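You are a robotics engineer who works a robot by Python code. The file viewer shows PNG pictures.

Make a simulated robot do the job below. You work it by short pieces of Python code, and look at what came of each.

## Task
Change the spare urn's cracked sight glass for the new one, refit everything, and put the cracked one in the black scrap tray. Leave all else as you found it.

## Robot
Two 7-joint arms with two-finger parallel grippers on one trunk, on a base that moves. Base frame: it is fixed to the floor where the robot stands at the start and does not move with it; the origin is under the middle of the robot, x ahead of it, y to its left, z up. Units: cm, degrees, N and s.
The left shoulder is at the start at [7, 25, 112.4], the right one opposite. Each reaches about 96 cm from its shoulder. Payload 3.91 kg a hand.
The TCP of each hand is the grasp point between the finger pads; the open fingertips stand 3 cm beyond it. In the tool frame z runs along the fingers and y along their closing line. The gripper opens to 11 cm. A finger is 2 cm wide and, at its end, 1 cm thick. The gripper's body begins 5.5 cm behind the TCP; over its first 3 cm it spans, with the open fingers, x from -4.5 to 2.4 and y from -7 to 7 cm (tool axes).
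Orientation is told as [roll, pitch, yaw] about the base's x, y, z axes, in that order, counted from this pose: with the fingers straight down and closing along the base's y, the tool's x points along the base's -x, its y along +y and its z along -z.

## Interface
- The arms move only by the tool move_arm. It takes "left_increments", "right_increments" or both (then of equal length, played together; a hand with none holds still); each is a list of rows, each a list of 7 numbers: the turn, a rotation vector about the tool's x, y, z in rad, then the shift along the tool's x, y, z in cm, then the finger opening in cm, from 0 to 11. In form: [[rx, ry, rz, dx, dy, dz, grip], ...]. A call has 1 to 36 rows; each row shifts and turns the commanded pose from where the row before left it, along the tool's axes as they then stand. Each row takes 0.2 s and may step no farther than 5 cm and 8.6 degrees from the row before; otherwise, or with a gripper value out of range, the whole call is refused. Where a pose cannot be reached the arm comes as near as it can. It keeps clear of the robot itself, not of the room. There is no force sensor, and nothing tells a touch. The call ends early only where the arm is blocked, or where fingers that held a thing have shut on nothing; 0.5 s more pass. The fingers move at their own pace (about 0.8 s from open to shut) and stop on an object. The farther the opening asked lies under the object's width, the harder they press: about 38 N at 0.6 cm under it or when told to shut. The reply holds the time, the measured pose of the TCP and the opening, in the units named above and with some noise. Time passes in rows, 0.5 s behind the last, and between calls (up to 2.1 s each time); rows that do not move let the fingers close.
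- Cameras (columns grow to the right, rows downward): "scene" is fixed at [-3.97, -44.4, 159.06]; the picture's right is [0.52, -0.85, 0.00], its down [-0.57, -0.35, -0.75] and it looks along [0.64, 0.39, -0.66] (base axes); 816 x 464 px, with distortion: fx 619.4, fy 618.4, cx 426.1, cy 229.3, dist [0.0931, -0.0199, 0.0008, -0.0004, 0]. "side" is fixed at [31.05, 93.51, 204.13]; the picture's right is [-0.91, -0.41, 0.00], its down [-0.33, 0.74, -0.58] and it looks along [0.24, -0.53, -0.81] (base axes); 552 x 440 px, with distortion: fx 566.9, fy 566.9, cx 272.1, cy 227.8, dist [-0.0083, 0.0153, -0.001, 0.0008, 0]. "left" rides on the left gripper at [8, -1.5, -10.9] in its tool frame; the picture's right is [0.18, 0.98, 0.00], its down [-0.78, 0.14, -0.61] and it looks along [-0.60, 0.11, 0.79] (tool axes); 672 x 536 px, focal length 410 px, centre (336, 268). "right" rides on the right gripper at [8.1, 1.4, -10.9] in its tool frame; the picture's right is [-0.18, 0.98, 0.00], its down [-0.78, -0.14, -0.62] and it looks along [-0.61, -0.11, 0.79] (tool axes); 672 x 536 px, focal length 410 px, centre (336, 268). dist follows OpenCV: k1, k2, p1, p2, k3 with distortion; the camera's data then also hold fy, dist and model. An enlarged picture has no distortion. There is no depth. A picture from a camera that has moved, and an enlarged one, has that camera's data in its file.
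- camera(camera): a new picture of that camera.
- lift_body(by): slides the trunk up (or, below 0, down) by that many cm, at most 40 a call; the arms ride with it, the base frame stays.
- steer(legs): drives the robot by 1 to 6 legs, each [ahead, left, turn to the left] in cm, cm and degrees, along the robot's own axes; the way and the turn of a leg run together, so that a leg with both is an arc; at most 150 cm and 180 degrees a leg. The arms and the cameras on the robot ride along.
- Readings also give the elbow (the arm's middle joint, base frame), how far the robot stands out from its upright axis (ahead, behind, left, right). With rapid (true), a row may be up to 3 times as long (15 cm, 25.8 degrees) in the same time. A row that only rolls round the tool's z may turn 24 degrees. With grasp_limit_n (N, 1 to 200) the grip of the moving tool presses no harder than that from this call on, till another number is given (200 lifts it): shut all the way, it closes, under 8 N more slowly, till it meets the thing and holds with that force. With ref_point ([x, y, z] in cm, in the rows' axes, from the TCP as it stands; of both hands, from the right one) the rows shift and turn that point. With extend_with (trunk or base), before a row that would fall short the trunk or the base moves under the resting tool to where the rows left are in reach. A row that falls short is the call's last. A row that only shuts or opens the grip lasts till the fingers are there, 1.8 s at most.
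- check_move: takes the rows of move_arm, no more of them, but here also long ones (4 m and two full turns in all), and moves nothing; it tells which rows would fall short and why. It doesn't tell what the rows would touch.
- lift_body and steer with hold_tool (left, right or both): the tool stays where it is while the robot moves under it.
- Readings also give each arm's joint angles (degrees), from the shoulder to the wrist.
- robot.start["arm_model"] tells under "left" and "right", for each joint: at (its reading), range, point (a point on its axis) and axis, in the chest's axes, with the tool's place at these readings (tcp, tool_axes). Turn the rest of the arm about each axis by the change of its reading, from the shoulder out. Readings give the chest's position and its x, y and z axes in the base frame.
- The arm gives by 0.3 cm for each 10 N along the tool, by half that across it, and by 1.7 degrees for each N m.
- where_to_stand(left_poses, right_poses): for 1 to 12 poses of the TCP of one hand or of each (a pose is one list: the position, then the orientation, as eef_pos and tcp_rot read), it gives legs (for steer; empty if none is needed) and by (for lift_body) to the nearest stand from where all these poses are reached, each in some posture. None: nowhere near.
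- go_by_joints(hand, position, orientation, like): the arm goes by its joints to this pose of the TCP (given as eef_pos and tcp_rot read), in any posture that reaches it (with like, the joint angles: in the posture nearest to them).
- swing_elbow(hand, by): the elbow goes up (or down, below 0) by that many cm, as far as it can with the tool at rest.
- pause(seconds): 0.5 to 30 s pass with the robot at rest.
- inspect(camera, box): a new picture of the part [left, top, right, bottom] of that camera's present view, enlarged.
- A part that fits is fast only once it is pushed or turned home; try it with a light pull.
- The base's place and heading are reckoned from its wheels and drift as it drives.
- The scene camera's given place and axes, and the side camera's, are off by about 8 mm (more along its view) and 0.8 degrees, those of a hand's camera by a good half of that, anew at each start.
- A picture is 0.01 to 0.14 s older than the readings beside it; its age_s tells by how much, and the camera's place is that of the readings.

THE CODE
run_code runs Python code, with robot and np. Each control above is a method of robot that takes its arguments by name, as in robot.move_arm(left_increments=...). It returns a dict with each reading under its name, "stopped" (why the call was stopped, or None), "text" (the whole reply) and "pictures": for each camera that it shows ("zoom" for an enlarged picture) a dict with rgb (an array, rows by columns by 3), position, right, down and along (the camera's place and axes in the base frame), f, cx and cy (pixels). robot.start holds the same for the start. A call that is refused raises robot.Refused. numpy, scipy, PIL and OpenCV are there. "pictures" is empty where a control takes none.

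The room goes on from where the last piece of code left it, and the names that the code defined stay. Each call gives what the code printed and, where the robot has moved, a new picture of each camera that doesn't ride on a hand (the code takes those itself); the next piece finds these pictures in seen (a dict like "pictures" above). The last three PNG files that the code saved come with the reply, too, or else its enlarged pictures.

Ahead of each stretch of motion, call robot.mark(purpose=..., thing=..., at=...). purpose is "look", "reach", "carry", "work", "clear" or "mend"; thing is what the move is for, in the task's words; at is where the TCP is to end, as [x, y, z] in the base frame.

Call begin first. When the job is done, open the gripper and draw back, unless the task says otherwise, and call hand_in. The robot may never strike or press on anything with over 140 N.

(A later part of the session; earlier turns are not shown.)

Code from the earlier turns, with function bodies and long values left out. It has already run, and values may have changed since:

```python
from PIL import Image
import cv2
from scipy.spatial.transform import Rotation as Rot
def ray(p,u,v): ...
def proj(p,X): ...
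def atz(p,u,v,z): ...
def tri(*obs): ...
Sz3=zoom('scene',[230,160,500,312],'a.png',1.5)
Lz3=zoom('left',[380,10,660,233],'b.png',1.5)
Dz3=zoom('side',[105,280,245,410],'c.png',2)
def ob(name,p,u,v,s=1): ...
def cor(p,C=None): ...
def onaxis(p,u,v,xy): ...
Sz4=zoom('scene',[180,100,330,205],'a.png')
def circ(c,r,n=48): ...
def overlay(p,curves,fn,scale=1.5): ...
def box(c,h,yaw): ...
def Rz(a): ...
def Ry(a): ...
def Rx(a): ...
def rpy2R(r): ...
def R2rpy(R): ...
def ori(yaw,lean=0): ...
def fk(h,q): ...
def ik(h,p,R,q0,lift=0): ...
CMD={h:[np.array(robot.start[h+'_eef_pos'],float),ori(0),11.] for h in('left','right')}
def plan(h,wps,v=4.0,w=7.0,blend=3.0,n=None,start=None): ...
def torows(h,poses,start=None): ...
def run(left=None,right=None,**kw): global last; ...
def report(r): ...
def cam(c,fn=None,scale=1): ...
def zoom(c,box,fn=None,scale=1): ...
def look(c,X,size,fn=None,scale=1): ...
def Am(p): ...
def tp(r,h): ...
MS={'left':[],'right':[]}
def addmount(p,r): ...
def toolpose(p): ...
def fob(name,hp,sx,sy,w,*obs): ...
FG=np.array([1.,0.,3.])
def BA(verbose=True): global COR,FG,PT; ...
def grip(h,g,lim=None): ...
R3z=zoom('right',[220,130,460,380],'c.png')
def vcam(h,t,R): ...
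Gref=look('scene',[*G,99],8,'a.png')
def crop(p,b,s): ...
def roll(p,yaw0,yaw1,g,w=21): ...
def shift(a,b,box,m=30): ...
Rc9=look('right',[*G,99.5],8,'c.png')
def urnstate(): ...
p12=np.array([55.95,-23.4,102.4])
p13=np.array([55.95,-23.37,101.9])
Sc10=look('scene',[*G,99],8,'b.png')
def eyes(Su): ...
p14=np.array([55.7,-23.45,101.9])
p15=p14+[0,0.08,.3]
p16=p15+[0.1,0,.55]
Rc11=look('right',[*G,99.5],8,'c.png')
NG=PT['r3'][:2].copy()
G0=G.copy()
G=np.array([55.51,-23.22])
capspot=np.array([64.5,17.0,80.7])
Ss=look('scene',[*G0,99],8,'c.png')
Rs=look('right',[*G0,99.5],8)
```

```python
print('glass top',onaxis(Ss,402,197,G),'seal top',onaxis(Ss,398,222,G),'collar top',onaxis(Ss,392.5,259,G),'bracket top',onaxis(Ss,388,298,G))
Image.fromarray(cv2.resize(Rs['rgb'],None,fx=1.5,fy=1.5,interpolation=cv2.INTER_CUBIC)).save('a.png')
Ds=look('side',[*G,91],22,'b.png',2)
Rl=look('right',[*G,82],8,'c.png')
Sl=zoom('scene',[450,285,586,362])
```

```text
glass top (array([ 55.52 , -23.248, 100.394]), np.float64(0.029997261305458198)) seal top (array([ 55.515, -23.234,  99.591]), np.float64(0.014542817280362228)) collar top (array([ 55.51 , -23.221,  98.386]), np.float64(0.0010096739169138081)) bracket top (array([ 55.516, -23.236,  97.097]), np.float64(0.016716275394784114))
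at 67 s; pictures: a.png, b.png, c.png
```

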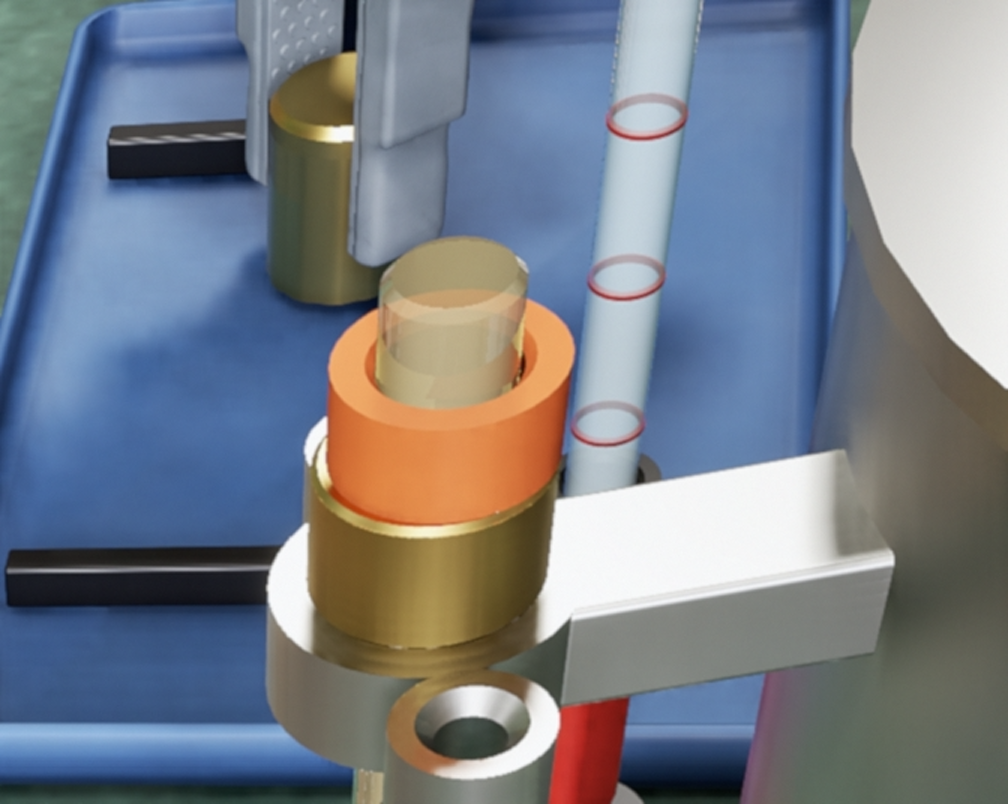

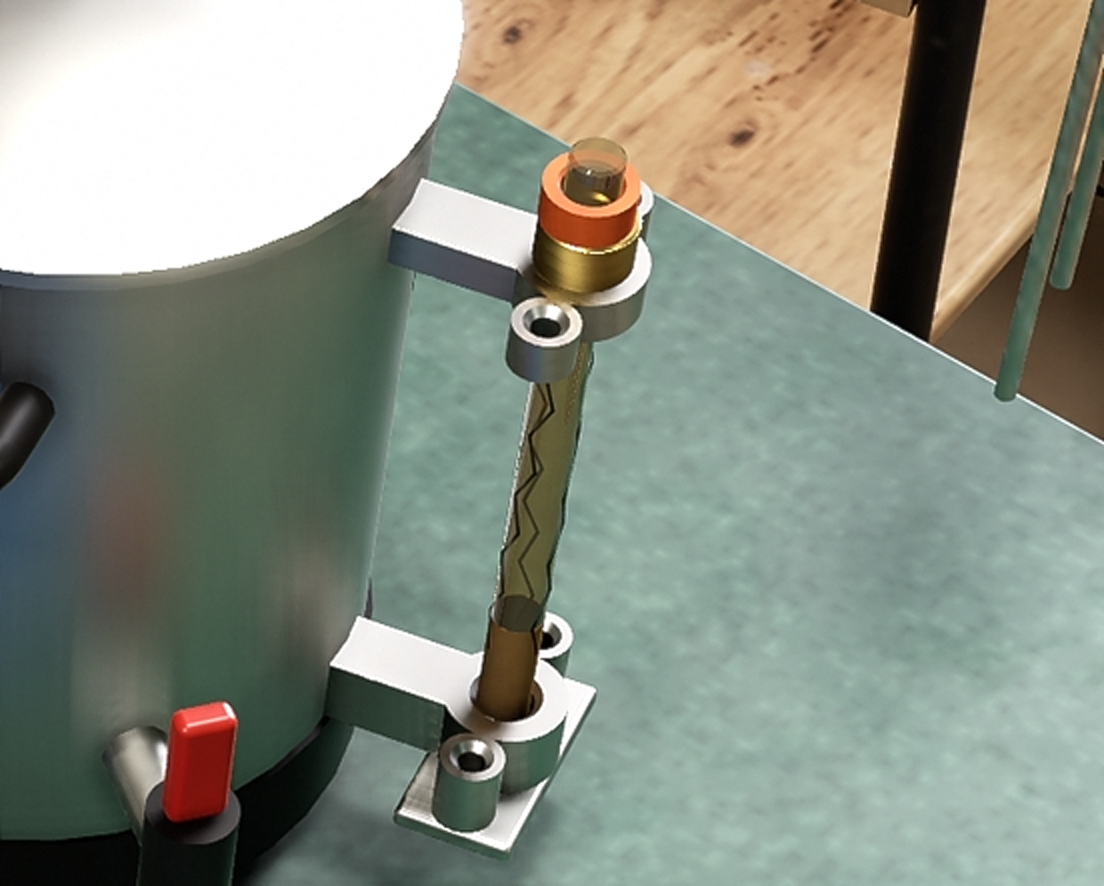

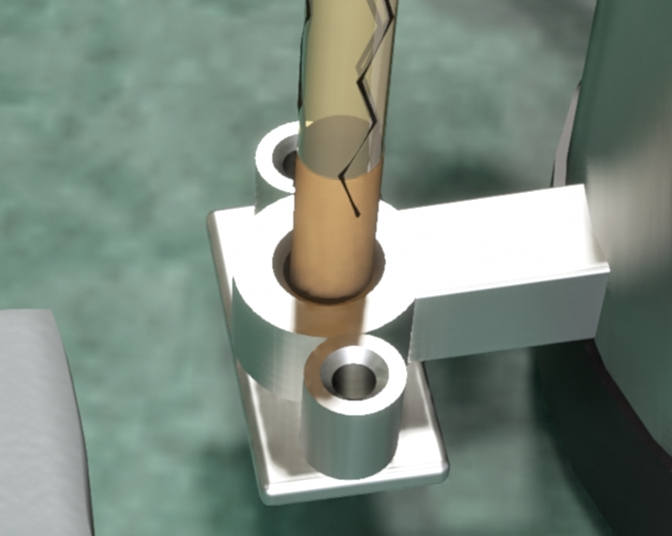

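```python
CMD['left'][0]=CMD['left'][0]+[-.2,.22,.15]
c0=CMD['left'][0]+[0,0,-.15];capcmd=c0.copy()
robot.mark(purpose='clear',thing='brass cap of the sight glass',at=(c0+[0,0,6]).tolist())
run(left=[[c0,ori(200),0],[c0,ori(200),5.0]])
Lcap2=zoom('left',[250,70,480,254]);cap_r=last
RS=ori(190)
robot.mark(purpose='reach',thing='seal ring of the sight glass',at=[*G.tolist(),101.6])
run(left=plan('left',[(c0+[0,0,6],None,5,2.5),([61.5,13,95],ori(198),4.5),([56.5,-7,106],ori(193),4),([*G,106.5],RS,4),([*G,104.3],RS,4,1.5)],blend=2))
Ls0=zoom('left',[250,70,480,254])
overlay(Ls0,[circ([*G,99.6],1.18),circ([*G,100.4],.71)],'a.png')
look('scene',capspot-[0,0,3],8,'b.png');look('scene',[*G0,100],8,'c.png')
```

```text
t 67.6 chest [0.41, -0.2, 112.27] base [-0.04, -0.32, -0.0]
  left [64.27 17.08 80.73] err [-0.03 -0.14  0.13] rot err [ 0.03  0.22 -0.1 ] grip 5.01 [ 82.  34. -96.  87. -96.  79.  74.]
  right [ 46.56 -42.62 106.17] err [0.06 0.38 0.17] rot err [-0.1   0.14  0.18] grip 1.35 [ 46.  90. -45. 100. -20.  79. -86.]
t 71.7 chest [0.37, -0.32, 112.28] base [-0.04, -0.32, -0.0]
  left [ 55.65 -23.39 104.28] err [ 0.14 -0.17 -0.02] rot err [-0.13  0.18  0.3 ] grip 4.11 [101. -16. -87.  59. -81.  95.  86.]
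  right [ 46.56 -42.61 106.17] err [0.06 0.39 0.17] rot err [0.   0.1  0.08] grip 1.35 [ 46.  90. -45. 101. -20.  79. -85.]
at 72 s; pictures: scene, side, a.png, b.png, c.png
```

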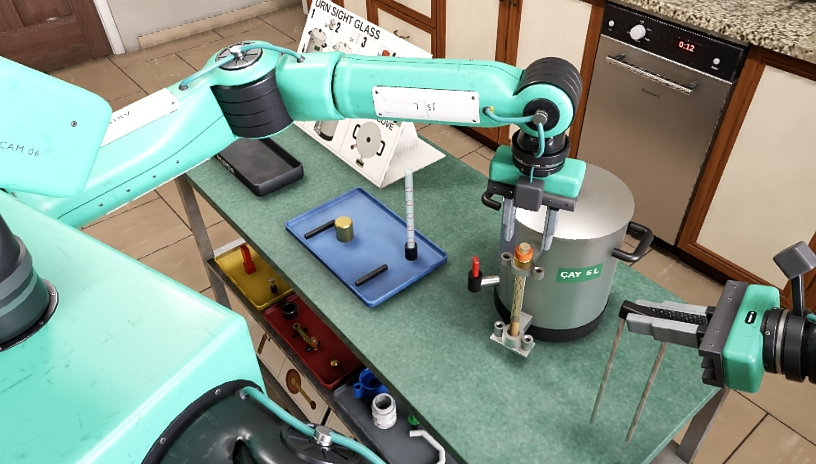

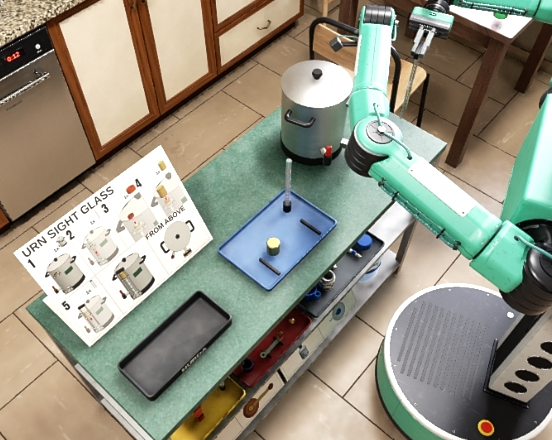

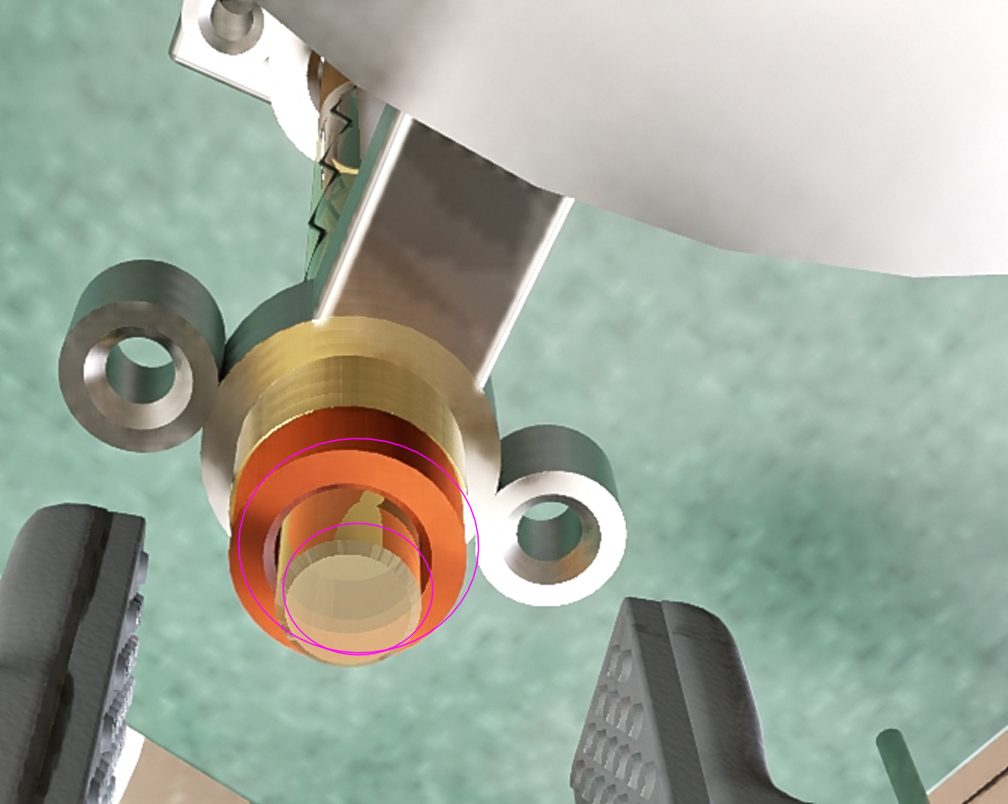

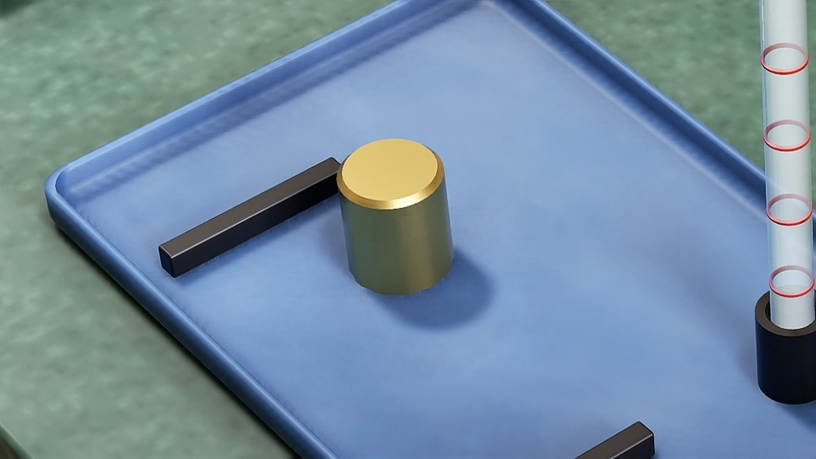

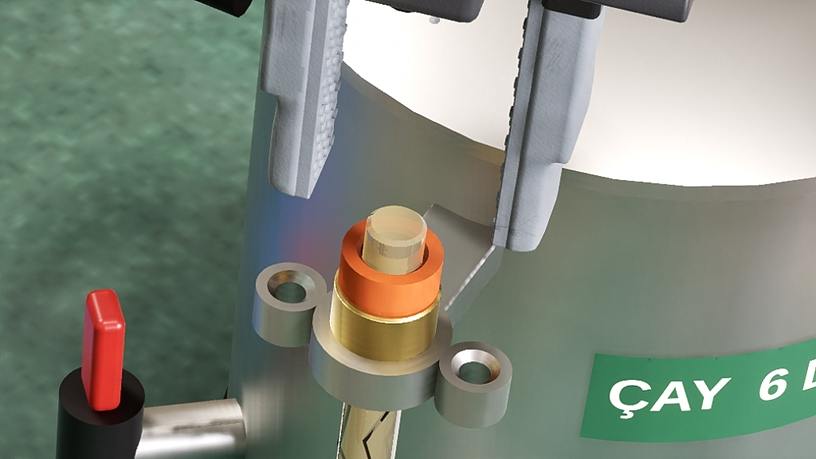

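```python
def pads(t,R,w):
    return [np.array([t+R@[sx*FG[0],sy*(w/2+FG[1]),z] for sx,z in((1,0),(1,3),(-1,3),(-1,0))]) for sy in(1,-1)]
addmount(Ls0,last)
t,R=toolpose(Ls0);print(t)
Sh=look('scene',[*G0,100],8);Rh=look('right',[*G0,99.5],8)
cs=pads(t,R,4.11)+[circ([*G,99.6],1.18),circ([*G,100.4],.71)]
overlay(Sh,cs,'a.png');overlay(Rh,cs,'b.png')
```

```text
[ 55.54  -23.332 104.318]
at 72 s; pictures: a.png, b.png
```

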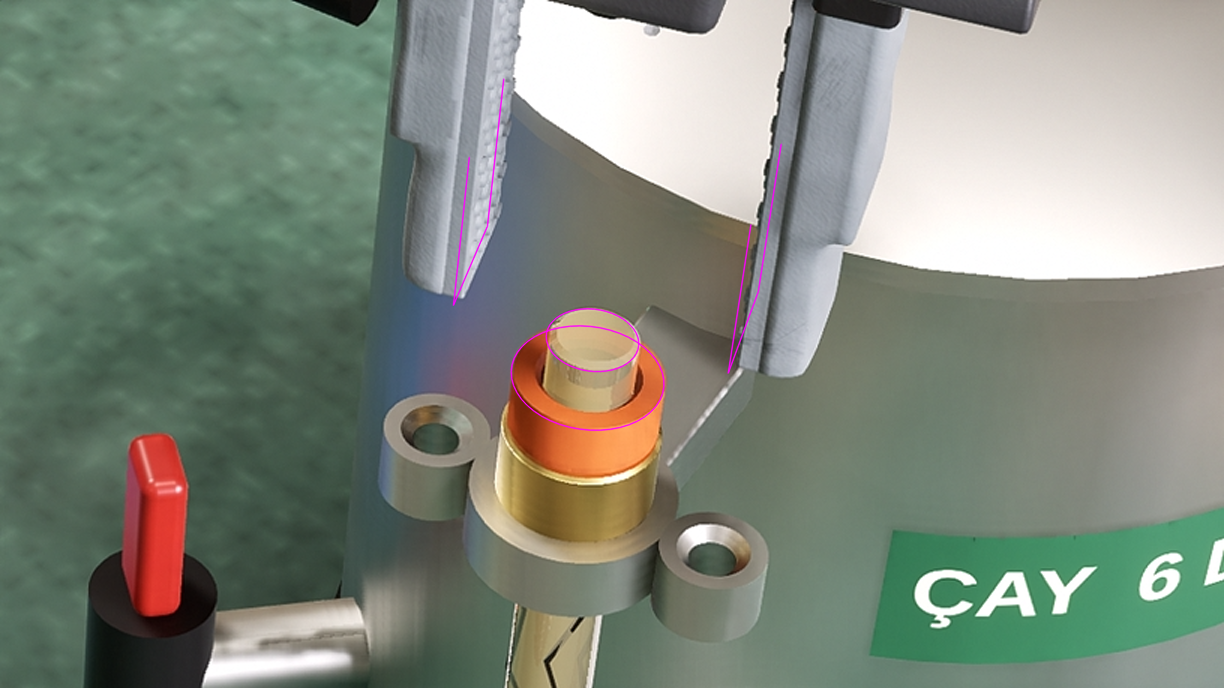

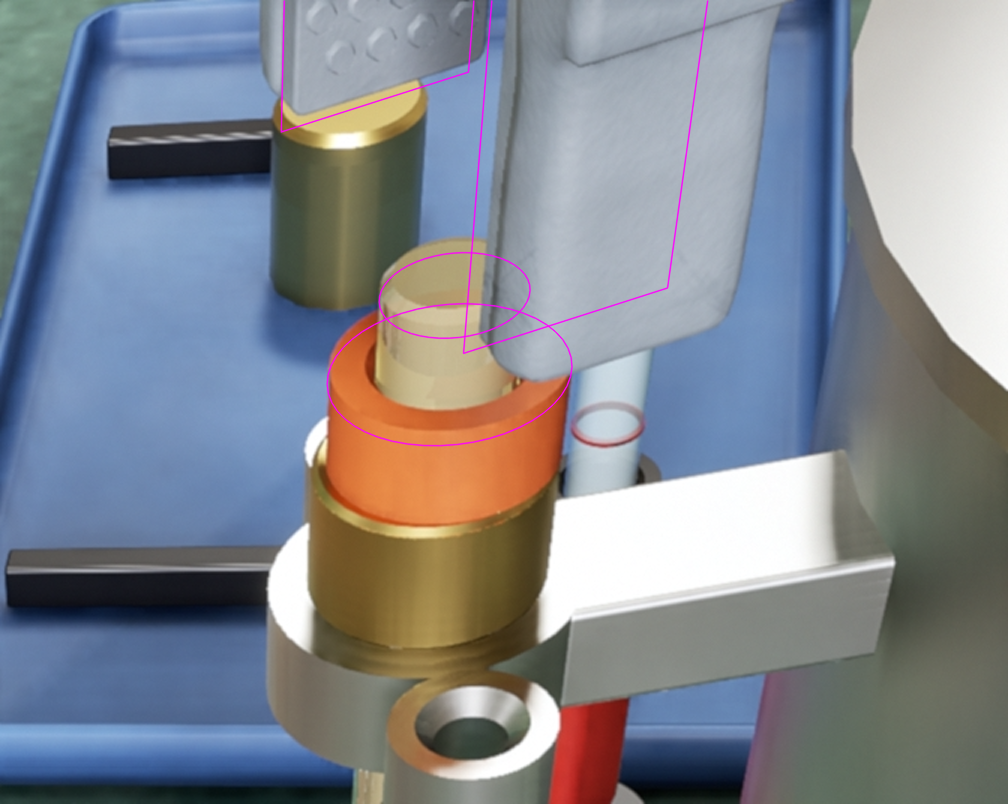

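```python
print([m[0] for m in MS['left']],[m[0] for m in MS['right']])
ML=Rot.from_matrix([b for a,b in MS['left']]).mean().as_matrix()
yaws=[0,0,20,190]
A=np.vstack([np.hstack([np.eye(3),ori(y).T[:,:2]]) for y in yaws]);sol=np.linalg.lstsq(A,np.concatenate([m[0] for m in MS['left']]),rcond=None)[0]
mL=sol[:3];bL=np.r_[sol[3:],0];print(mL,bL)
mLeff=(MS['left'][0][0]+MS['left'][1][0])/2
def ltool(p):
    R=Am(p)@ML.T;return p['position']-bL-R@mL,R
def lfix(p):
    t,R=ltool(p);q=dict(p);q['position']=t+R@mLeff;return q
def lhand(p):
    q=dict(p);q['position']=mLeff.copy();q['right'],q['down'],q['along']=ML.T;return q   # camera in tool frame
print(ltool(Ls0)[0],atz(cor(lfix(Ls0)),348/1.5,554/1.5,99.6),atz(cor(lhand(Ls0)),348/1.5,554/1.5,4.7))
pS=np.array([55.42,-23.1,101.55])
run(left=plan('left',[(pS,RS,3.4,1.2)],blend=1.5))
Sh=look('scene',[*G0,99],8,'a.png');Rh=look('right',[*G0,99.5],8,'b.png');Ls1=zoom('left',[250,70,480,254],'c.png')
```

```text
[array([  8.128,  -1.376, -11.039]), array([  8.138,  -1.396, -11.035]), array([  8.107,  -1.283, -10.91 ]), array([  8.009,  -1.476, -11.031])] [array([  7.969,   1.4  , -10.826]), array([  7.888,   1.352, -10.8  ]), array([  8.054,   1.505, -10.889])]
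[  8.062  -1.412 -11.004] [-0.073  0.053  0.   ]
[ 55.651 -23.407 104.318] [ 55.559 -23.214  99.6  ] [-0.024 -0.221  4.7  ]
t 73.0 chest [0.36, -0.33, 112.28] base [-0.04, -0.32, -0.0]
  left [ 55.4  -23.23 101.3 ] err [-0.02 -0.13 -0.25] rot err [ 0.33 -0.15 -0.2 ] grip 3.5 [ 99. -15. -88.  61. -82.  94.  87.]
  right [ 46.55 -42.62 106.16] err [0.05 0.38 0.16] rot err [0.01 0.17 0.17] grip 1.35 [ 46.  90. -45. 101. -20.  79. -85.]
at 73 s; pictures: scene, side, a.png, b.png, c.png
```

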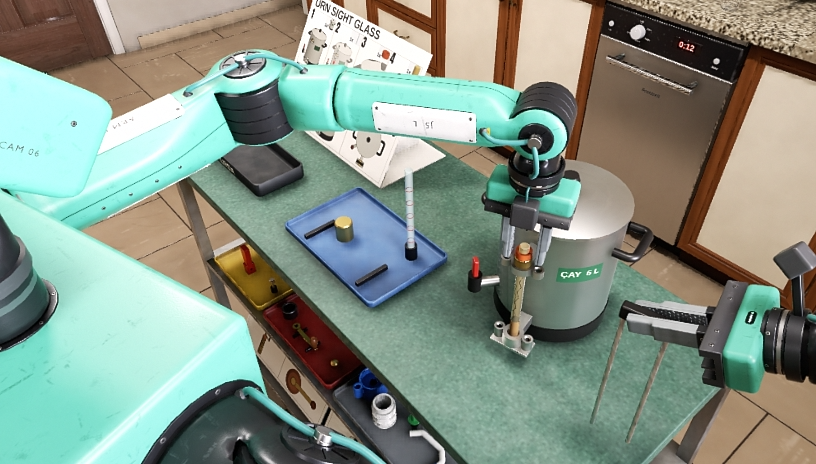

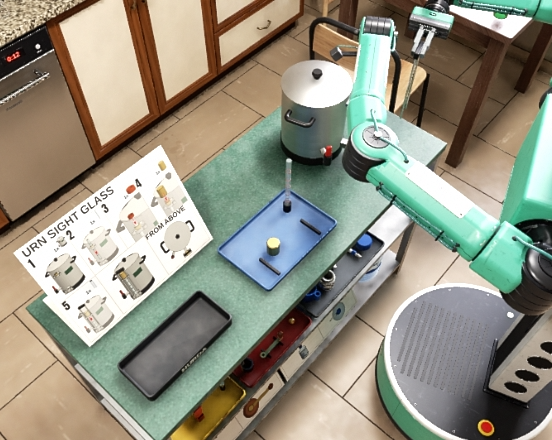

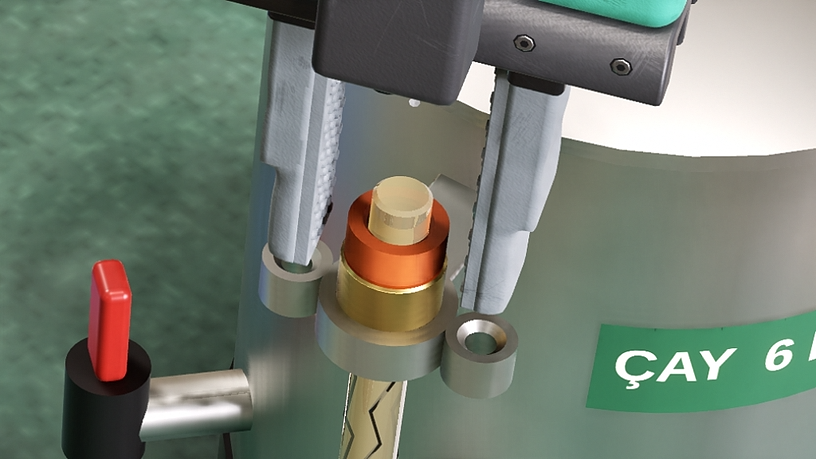

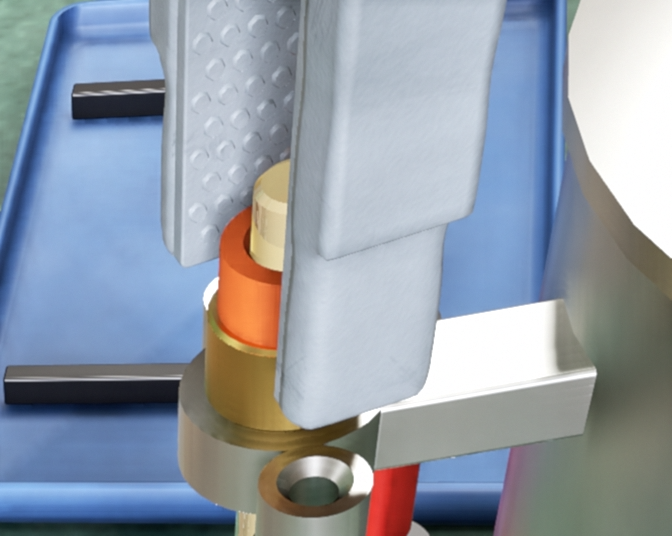

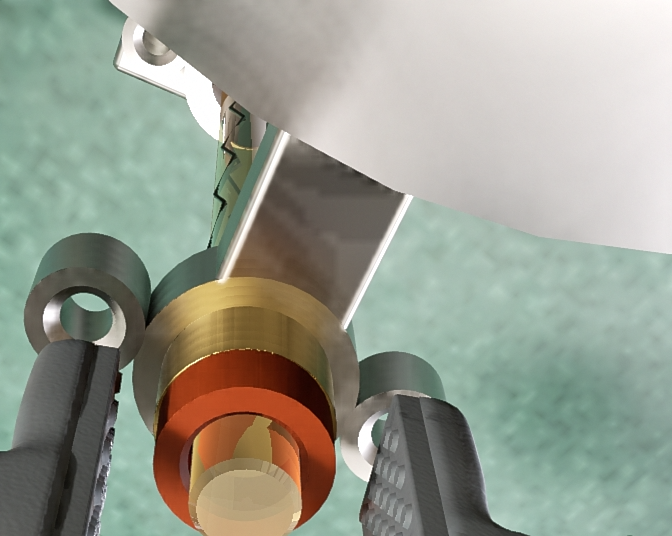

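```python
pS=np.array([55.47,-23.1,102.0])
run(left=[[pS,RS,3.1],[pS,RS,3.1],[pS,RS,0]],grasp_limit_n=9)
Sh=look('scene',[*G0,99],8,'a.png');Rh=look('right',[*G0,99.5],8,'b.png');Ls2=zoom('left',[250,70,480,254],'c.png');seal_r=last
R5z=zoom('right',[220,130,460,380]);print(shift(R3z,R5z,[265,150,345,380]))
```

```text
t 74.4 chest [0.36, -0.32, 112.28] base [-0.04, -0.32, -0.0]
  left [ 55.54 -23.26 101.97] err [ 0.07 -0.16 -0.03] rot err [ 0.33 -0.15 -0.2 ] grip 2.29 [ 99. -15. -88.  61. -82.  94.  86.]
  right [ 46.55 -42.62 106.17] err [0.05 0.38 0.17] rot err [0.01 0.17 0.17] grip 1.35 [ 46.  90. -45. 101. -20.  79. -85.]
(array([-0.303, -0.746]), 0.92)
at 74 s; pictures: scene, side, a.png, b.png, c.png
```

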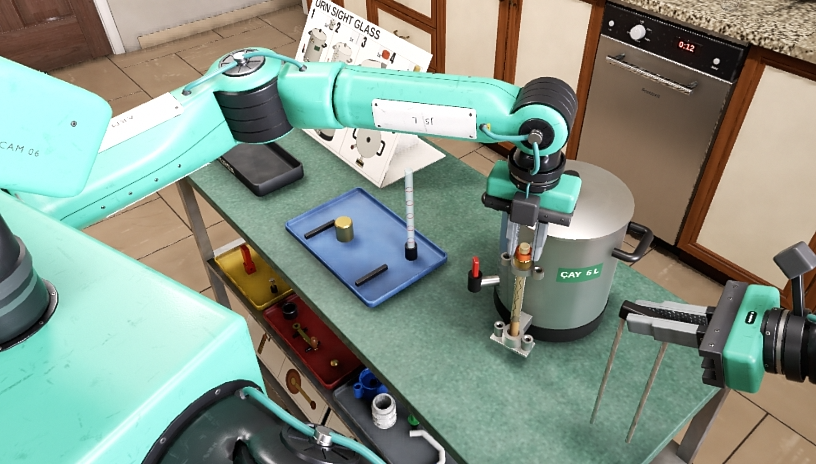

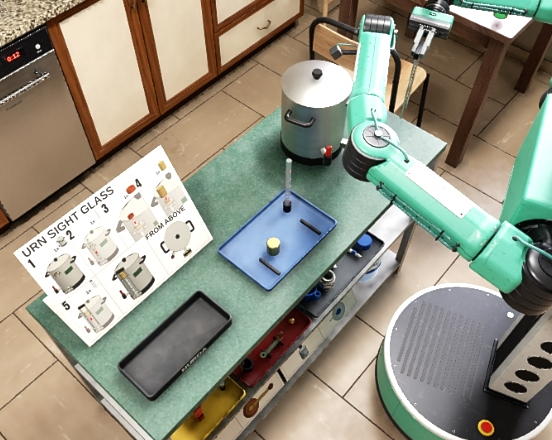

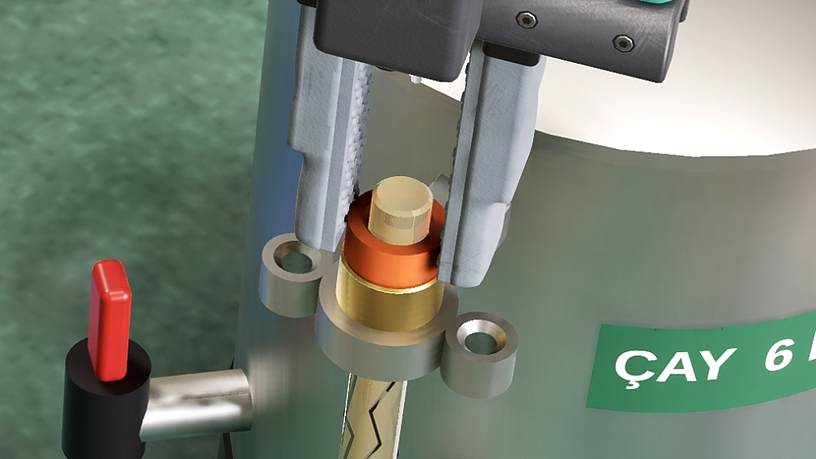

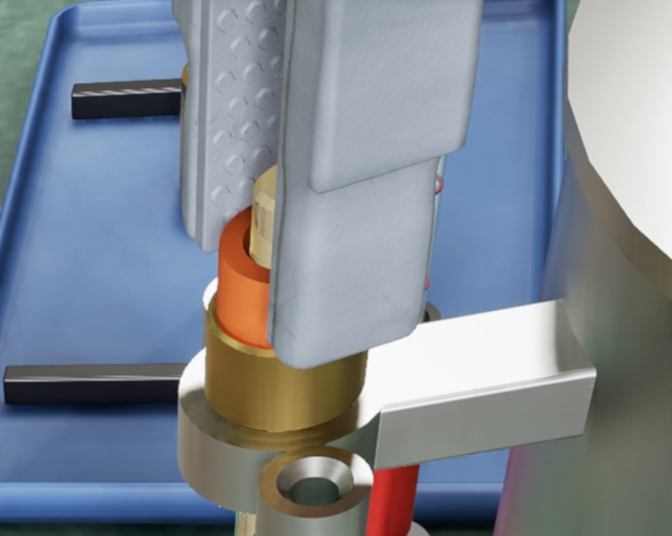

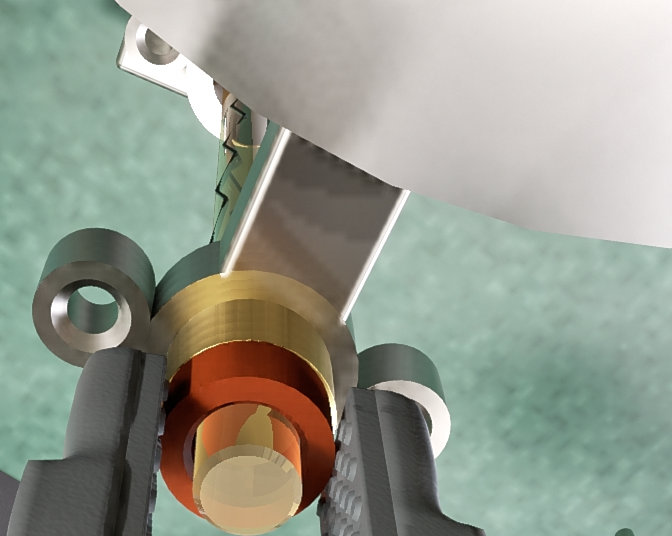

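```python
robot.mark(purpose='work',thing='seal ring of the sight glass',at=(pS+[0,0,2.8]).tolist())
run(left=plan('left',[(pS+[0,0,2.8],RS,0,.6)],blend=1.5))
Sh=look('scene',[*G0,99],8,'a.png');Rh=look('right',[*G0,99.5],8,'b.png');Ls3=zoom('left',[250,70,480,254],'c.png');seal_r3=last;Ss3=Sh;Rs3=Rh
```

```text
t 76.3 chest [0.37, -0.32, 112.28] base [-0.04, -0.32, -0.0]
  left [ 55.5  -23.06 104.77] err [ 0.03  0.04 -0.03] rot err [ 0.33 -0.15 -0.2 ] grip 2.29 [102. -15. -87.  60. -81.  96.  86.]
  right [ 46.56 -42.61 106.16] err [0.06 0.39 0.16] rot err [0.01 0.17 0.17] grip 1.35 [ 46.  90. -45. 101. -20.  79. -85.]
at 76 s; pictures: scene, side, a.png, b.png, c.png
```

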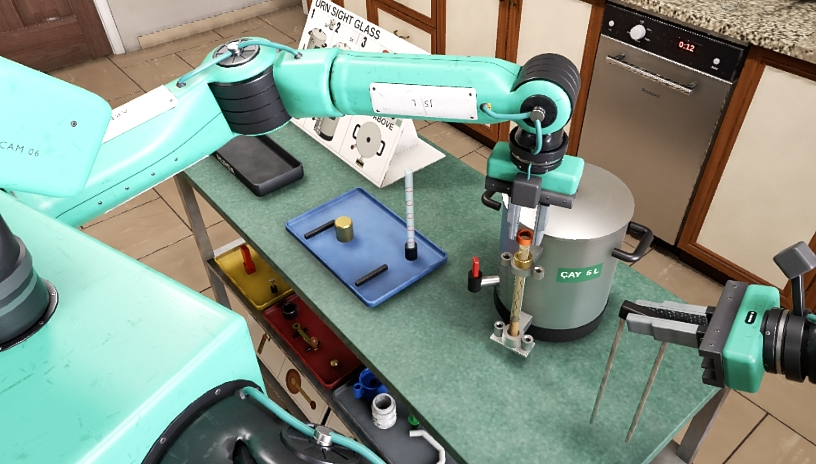

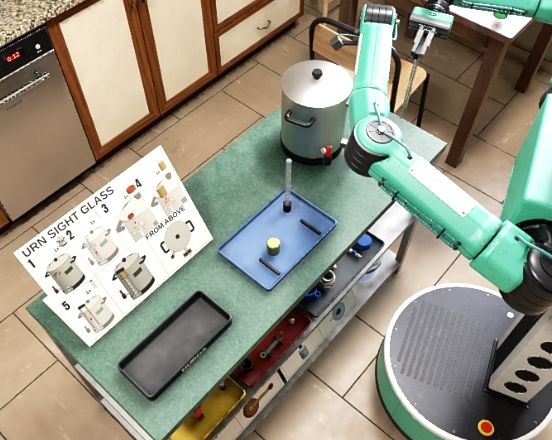

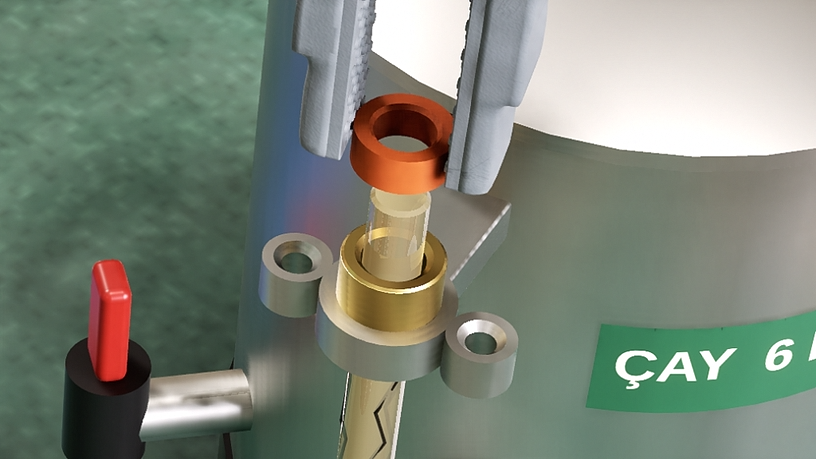

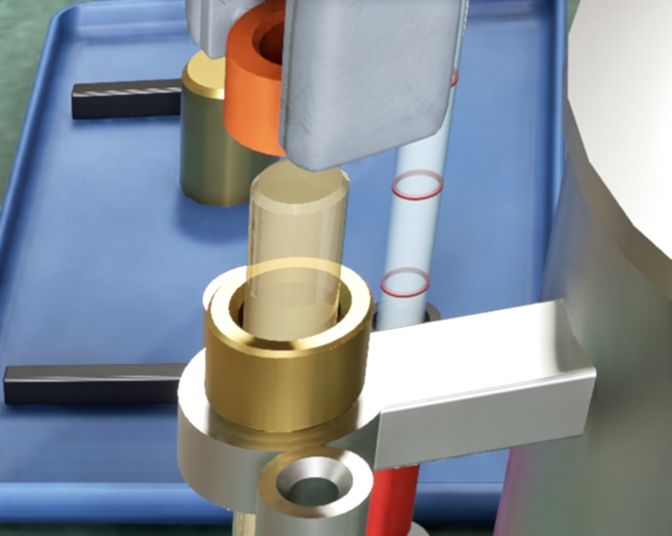

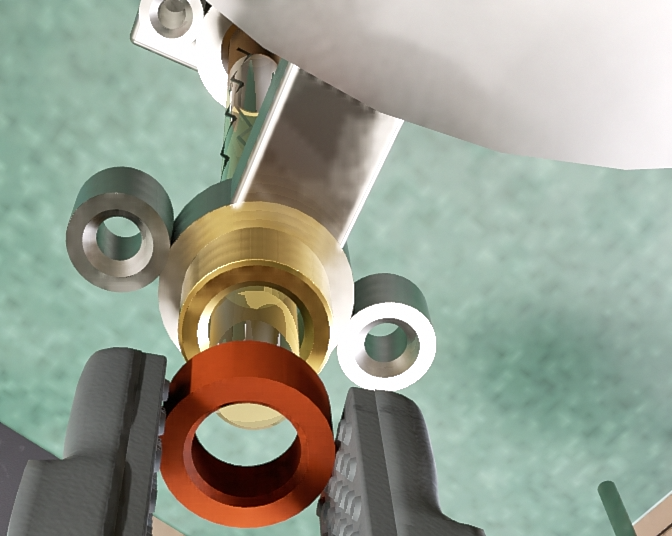

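```python
sealspot=np.array([58.5,12.3,79.8]);RS2=ori(175)
robot.mark(purpose='carry',thing='seal ring of the sight glass',at=sealspot.tolist())
run(left=plan('left',[([55.5,-20,106],None,0,2.5),([55.8,-5,103],ori(183),0),([58,10.5,91],ori(177),0),(sealspot+[0,0,4],RS2,0),(sealspot,RS2,0,1.0)],blend=2))
Ls4=zoom('left',[250,70,480,254],'a.png');Sseal=look('scene',sealspot-[0,0,3],8,'b.png')
Sg=look('scene',[*G0,99],8,'c.png');Rg=look('right',[*G0,99.5],8)
```

```text
t 80.3 chest [0.41, -0.06, 112.08] base [-0.04, -0.32, -0.0]
  left [58.41 12.26 80.04] err [-0.09 -0.04  0.24] rot err [ 0.29 -0.12  0.5 ] grip 2.29 [ 82.  32. -98.  97. -99.  78.  62.]
  right [ 46.55 -42.61 106.17] err [0.05 0.39 0.17] rot err [0.   0.1  0.08] grip 1.35 [ 46.  90. -45. 100. -20.  79. -85.]
at 80 s; pictures: scene, side, a.png, b.png, c.png
```

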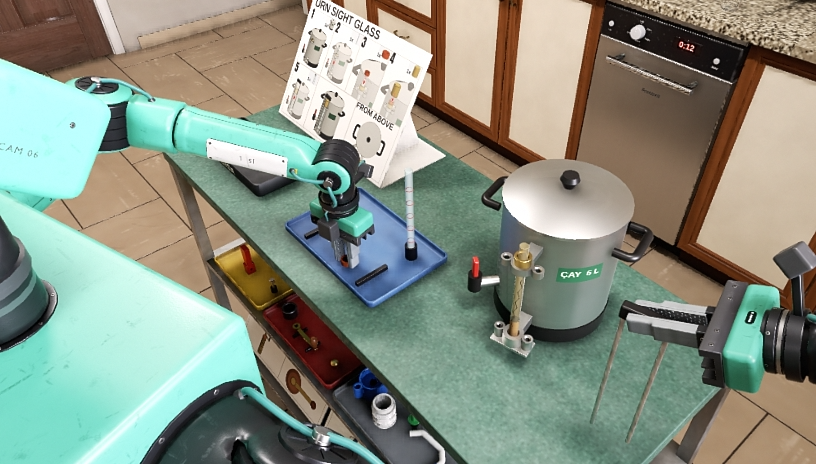

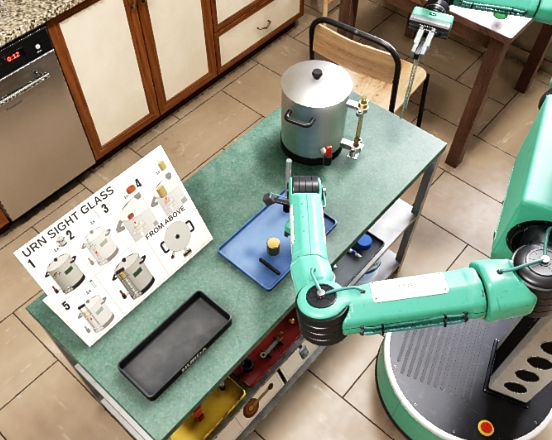

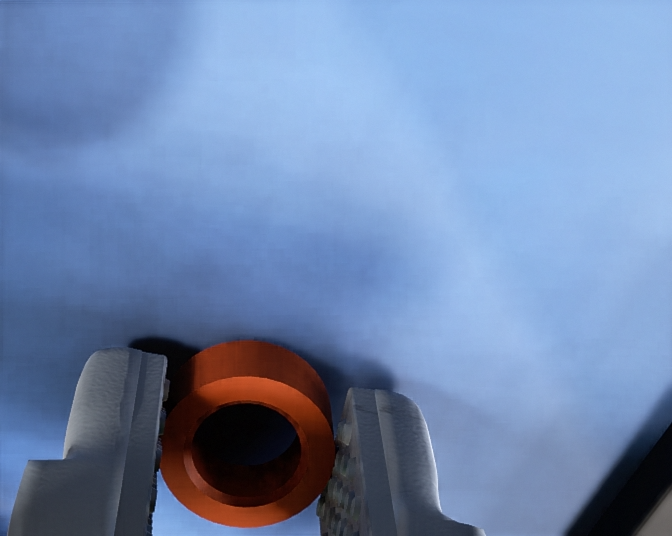

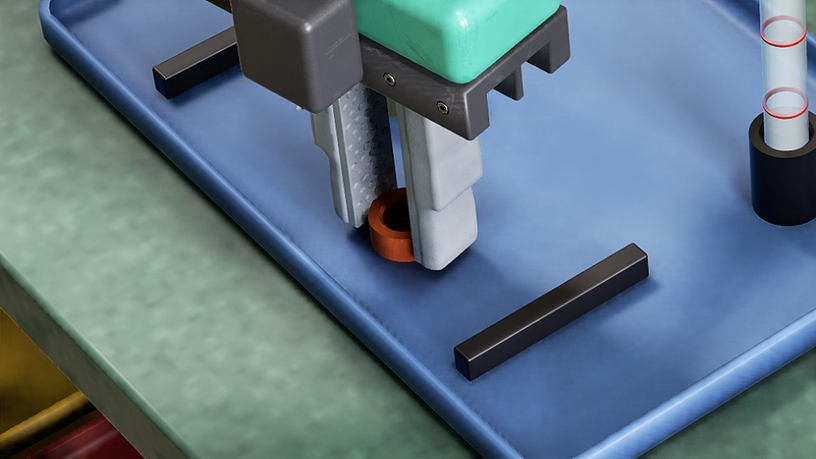

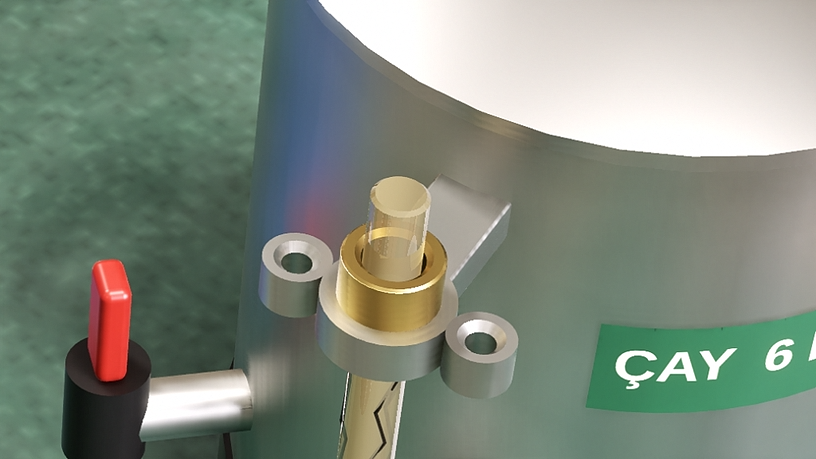

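```python
SC=np.array([tri((cor(Sz4),*a),(cor(Dz3),b[0]/2,b[1]/2))[0] for a,b in [((168,150),(380,795)),((354,77),(163,585)),((607,280),(715,72)),((410,372),(935,248))]]);print(SC)
RO=ori(115,70)
def glassgrasp(xy,zc,R,d):
    h=-R[:,2].copy();h[2]=0;h/=np.linalg.norm(h)
    return np.array([*xy,zc])-d*h-R@[-1,0,3]
pO=glassgrasp(G+[-.03,.03],98.75,RO,.5);preO=pO-2.5*RO[:,2]+[0,0,1.0];print(pO,preO)
s0=CMD['left'][0]+[0,0,-.1];sealcmd=s0.copy()
st=[s0,RS2,3.8]
pl=plan('left',[(s0+[0,0,5],None,3.8,2.5),([56,3,97],ori(150,25),3.5),(preO+[-1,4,1.5],ori(119,66),3.2),(preO,RO,3.2,2)],blend=2,start=st)
print(len(pl),robot.check_move(left_increments=torows('left',pl))['text'])
q=np.array(last['left_joint angles'])
for p,R,g in pl[::2]+pl[-1:]:
    q,e,el=ik('left',p,R,q);print(p.round(1),q.round(),round(e,2),el.round(),(p+R@[8,-1.5,-10.9]).round(1),(p+R@[0,7,-7]).round(1),(p+R@[0,-7,-7]).round(1))
```

```text
[[72.971 65.695 79.281]
 [83.532 62.401 79.245]
 [75.7   37.447 79.411]
 [65.032 40.648 79.426]]
[ 54.644 -21.398 100.716] [ 53.652 -19.269 102.571]
19 every row is in reach
[58.5 12.3 80.3] [ 82.  32. -98.  96. -98.  78.  61.] 0.0 [ 42.  44. 107.] [66.6 13.1 91.2] [57.9  5.3 87.3] [59.1 19.3 87.3]
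[58.4 11.9 84.5] [ 85.  32. -96.  98. -96.  81.  61.] 0.0 [ 42.  45. 109.] [66.3 12.6 95.5] [57.5  5.  91.5] [59.  18.9 91.5]
[57.6  8.8 89.3] [  88.   32.  -95.  105. -100.   79.   60.] 0.0 [ 42.  45. 111.] [ 64.    9.  101.3] [54.8  2.5 96.3] [58.2 16.1 96. ]
[56.6  5.2 94. ] [  91.   31.  -92.  111. -105.   77.   58.] 0.0 [ 42.  44. 113.] [ 61.    5.2 106.9] [ 51.7  -0.1 100.8] [ 57.4  12.7 100.5]
[55.7  1.1 97.7] [  93.   30.  -90.  114. -110.   72.   56.] 0.0 [ 43.  43. 114.] [ 58.    1.7 111.1] [ 49.1  -2.8 103.9] [ 56.7   9.  103.7]
[54.8 -3.7 99.6] [  91.   28.  -88.  117. -118.   64.   55.] 0.0 [ 43.  42. 113.] [ 55.5  -1.6 113. ] [ 46.9  -5.8 105.3] [ 56.2   4.7 104.6]
[ 53.9  -8.6 101.5] [  88.   25.  -87.  117. -128.   56.   55.] 0.0 [ 44.  40. 111.] [ 53.2  -4.6 114.5] [ 45.2  -8.8 106.2] [ 55.8   0.2 105.6]
[ 53.  -13.5 103.3] [  85.   21.  -85.  116. -137.   47.   53.] 0.0 [ 45.  38. 109.] [ 51.3  -7.6 115.5] [ 43.8 -11.9 106.8] [ 55.7  -4.5 106.5]
[ 53.2 -17.5 103.2] [  82.   17.  -85.  111. -143.   40.   51.] 0.0 [ 45.  35. 107.] [ 51.3 -10.5 114.7] [ 44.  -14.9 105.8] [ 56.5  -8.6 105.8]
[ 53.7 -19.3 102.6] [  80.   15.  -85.  108. -144.   37.   50.] 0.0 [ 46.  34. 106.] [ 51.8 -11.8 113.8] [ 44.5 -16.3 105. ] [ 57.2 -10.3 105. ]
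[ 53.7 -19.3 102.6] [  80.   15.  -85.  108. -144.   37.   50.] 0.0 [ 46.  34. 106.] [ 51.8 -11.8 113.8] [ 44.5 -16.3 105. ] [ 57.2 -10.3 105. ]
at 80 s; pictures: scene, side
```

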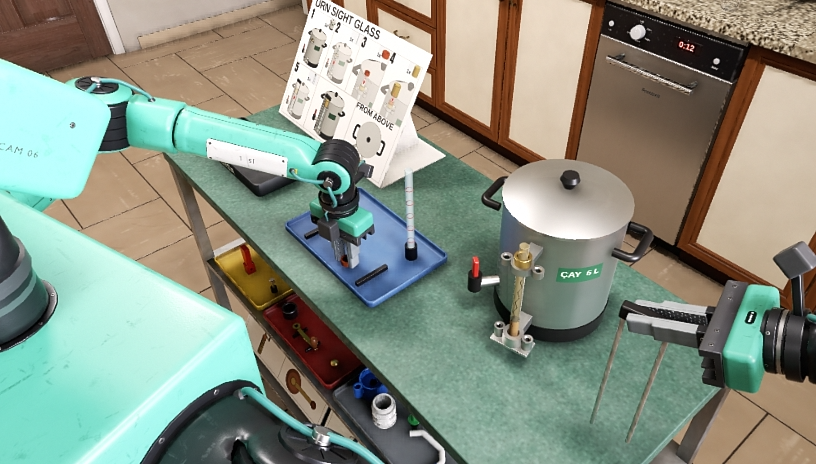

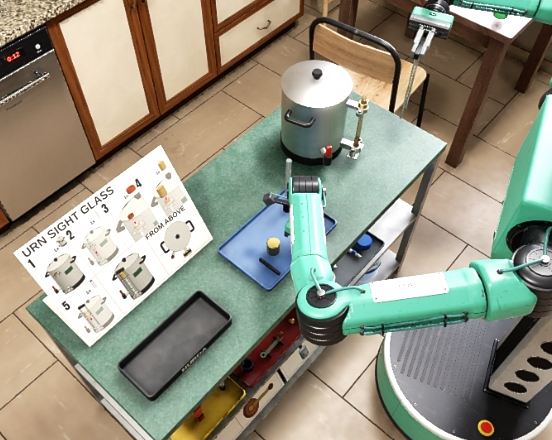

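```python
robot.mark(purpose='clear',thing='seal ring of the sight glass',at=(s0+[0,0,5]).tolist())
run(left=[[s0,RS2,0],[s0,RS2,3.8]]);sealset_r=last
robot.mark(purpose='reach',thing='cracked sight glass',at=pO.tolist())
run(left=pl)
Lo0=look('left',[*G,99.5],7);t,R=tp(last,'left')
cs=pads(t,R,last['left_gripper_width'])+[circ([*G,98.4],1.22),circ([*G,100.35],.71)]
overlay(lfix(Lo0),cs,'a.png');overlay(look('scene',[*G0,100],8),cs,'b.png');overlay(look('right',[*G0,99.5],8),cs,'c.png')
```

```text
t 81.0 chest [0.41, -0.07, 112.08] base [-0.04, -0.32, -0.0]
  left [58.42 12.18 79.88] err [-0.08 -0.12  0.18] rot err [ 0.04  0.4  -0.2 ] grip 3.79 [ 82.  32. -98.  96. -98.  78.  60.]
  right [ 46.56 -42.62 106.16] err [0.06 0.38 0.16] rot err [0.   0.14 0.18] grip 1.35 [ 46.  90. -45. 100. -20.  79. -85.]
t 85.3 chest [0.32, -0.27, 112.32] base [-0.04, -0.32, -0.0]
  left [ 53.56 -19.37 102.67] err [-0.092 -0.101  0.099] rot err [-0.05 -0.13  0.18] grip 3.21 [  81.   16.  -86.  110. -145.   37.   51.]
  right [ 46.56 -42.62 106.17] err [0.06 0.38 0.17] rot err [0.   0.14 0.18] grip 1.35 [ 46.  90. -45. 100. -20.  79. -85.]
at 85 s; pictures: scene, side, a.png, b.png, c.png
```

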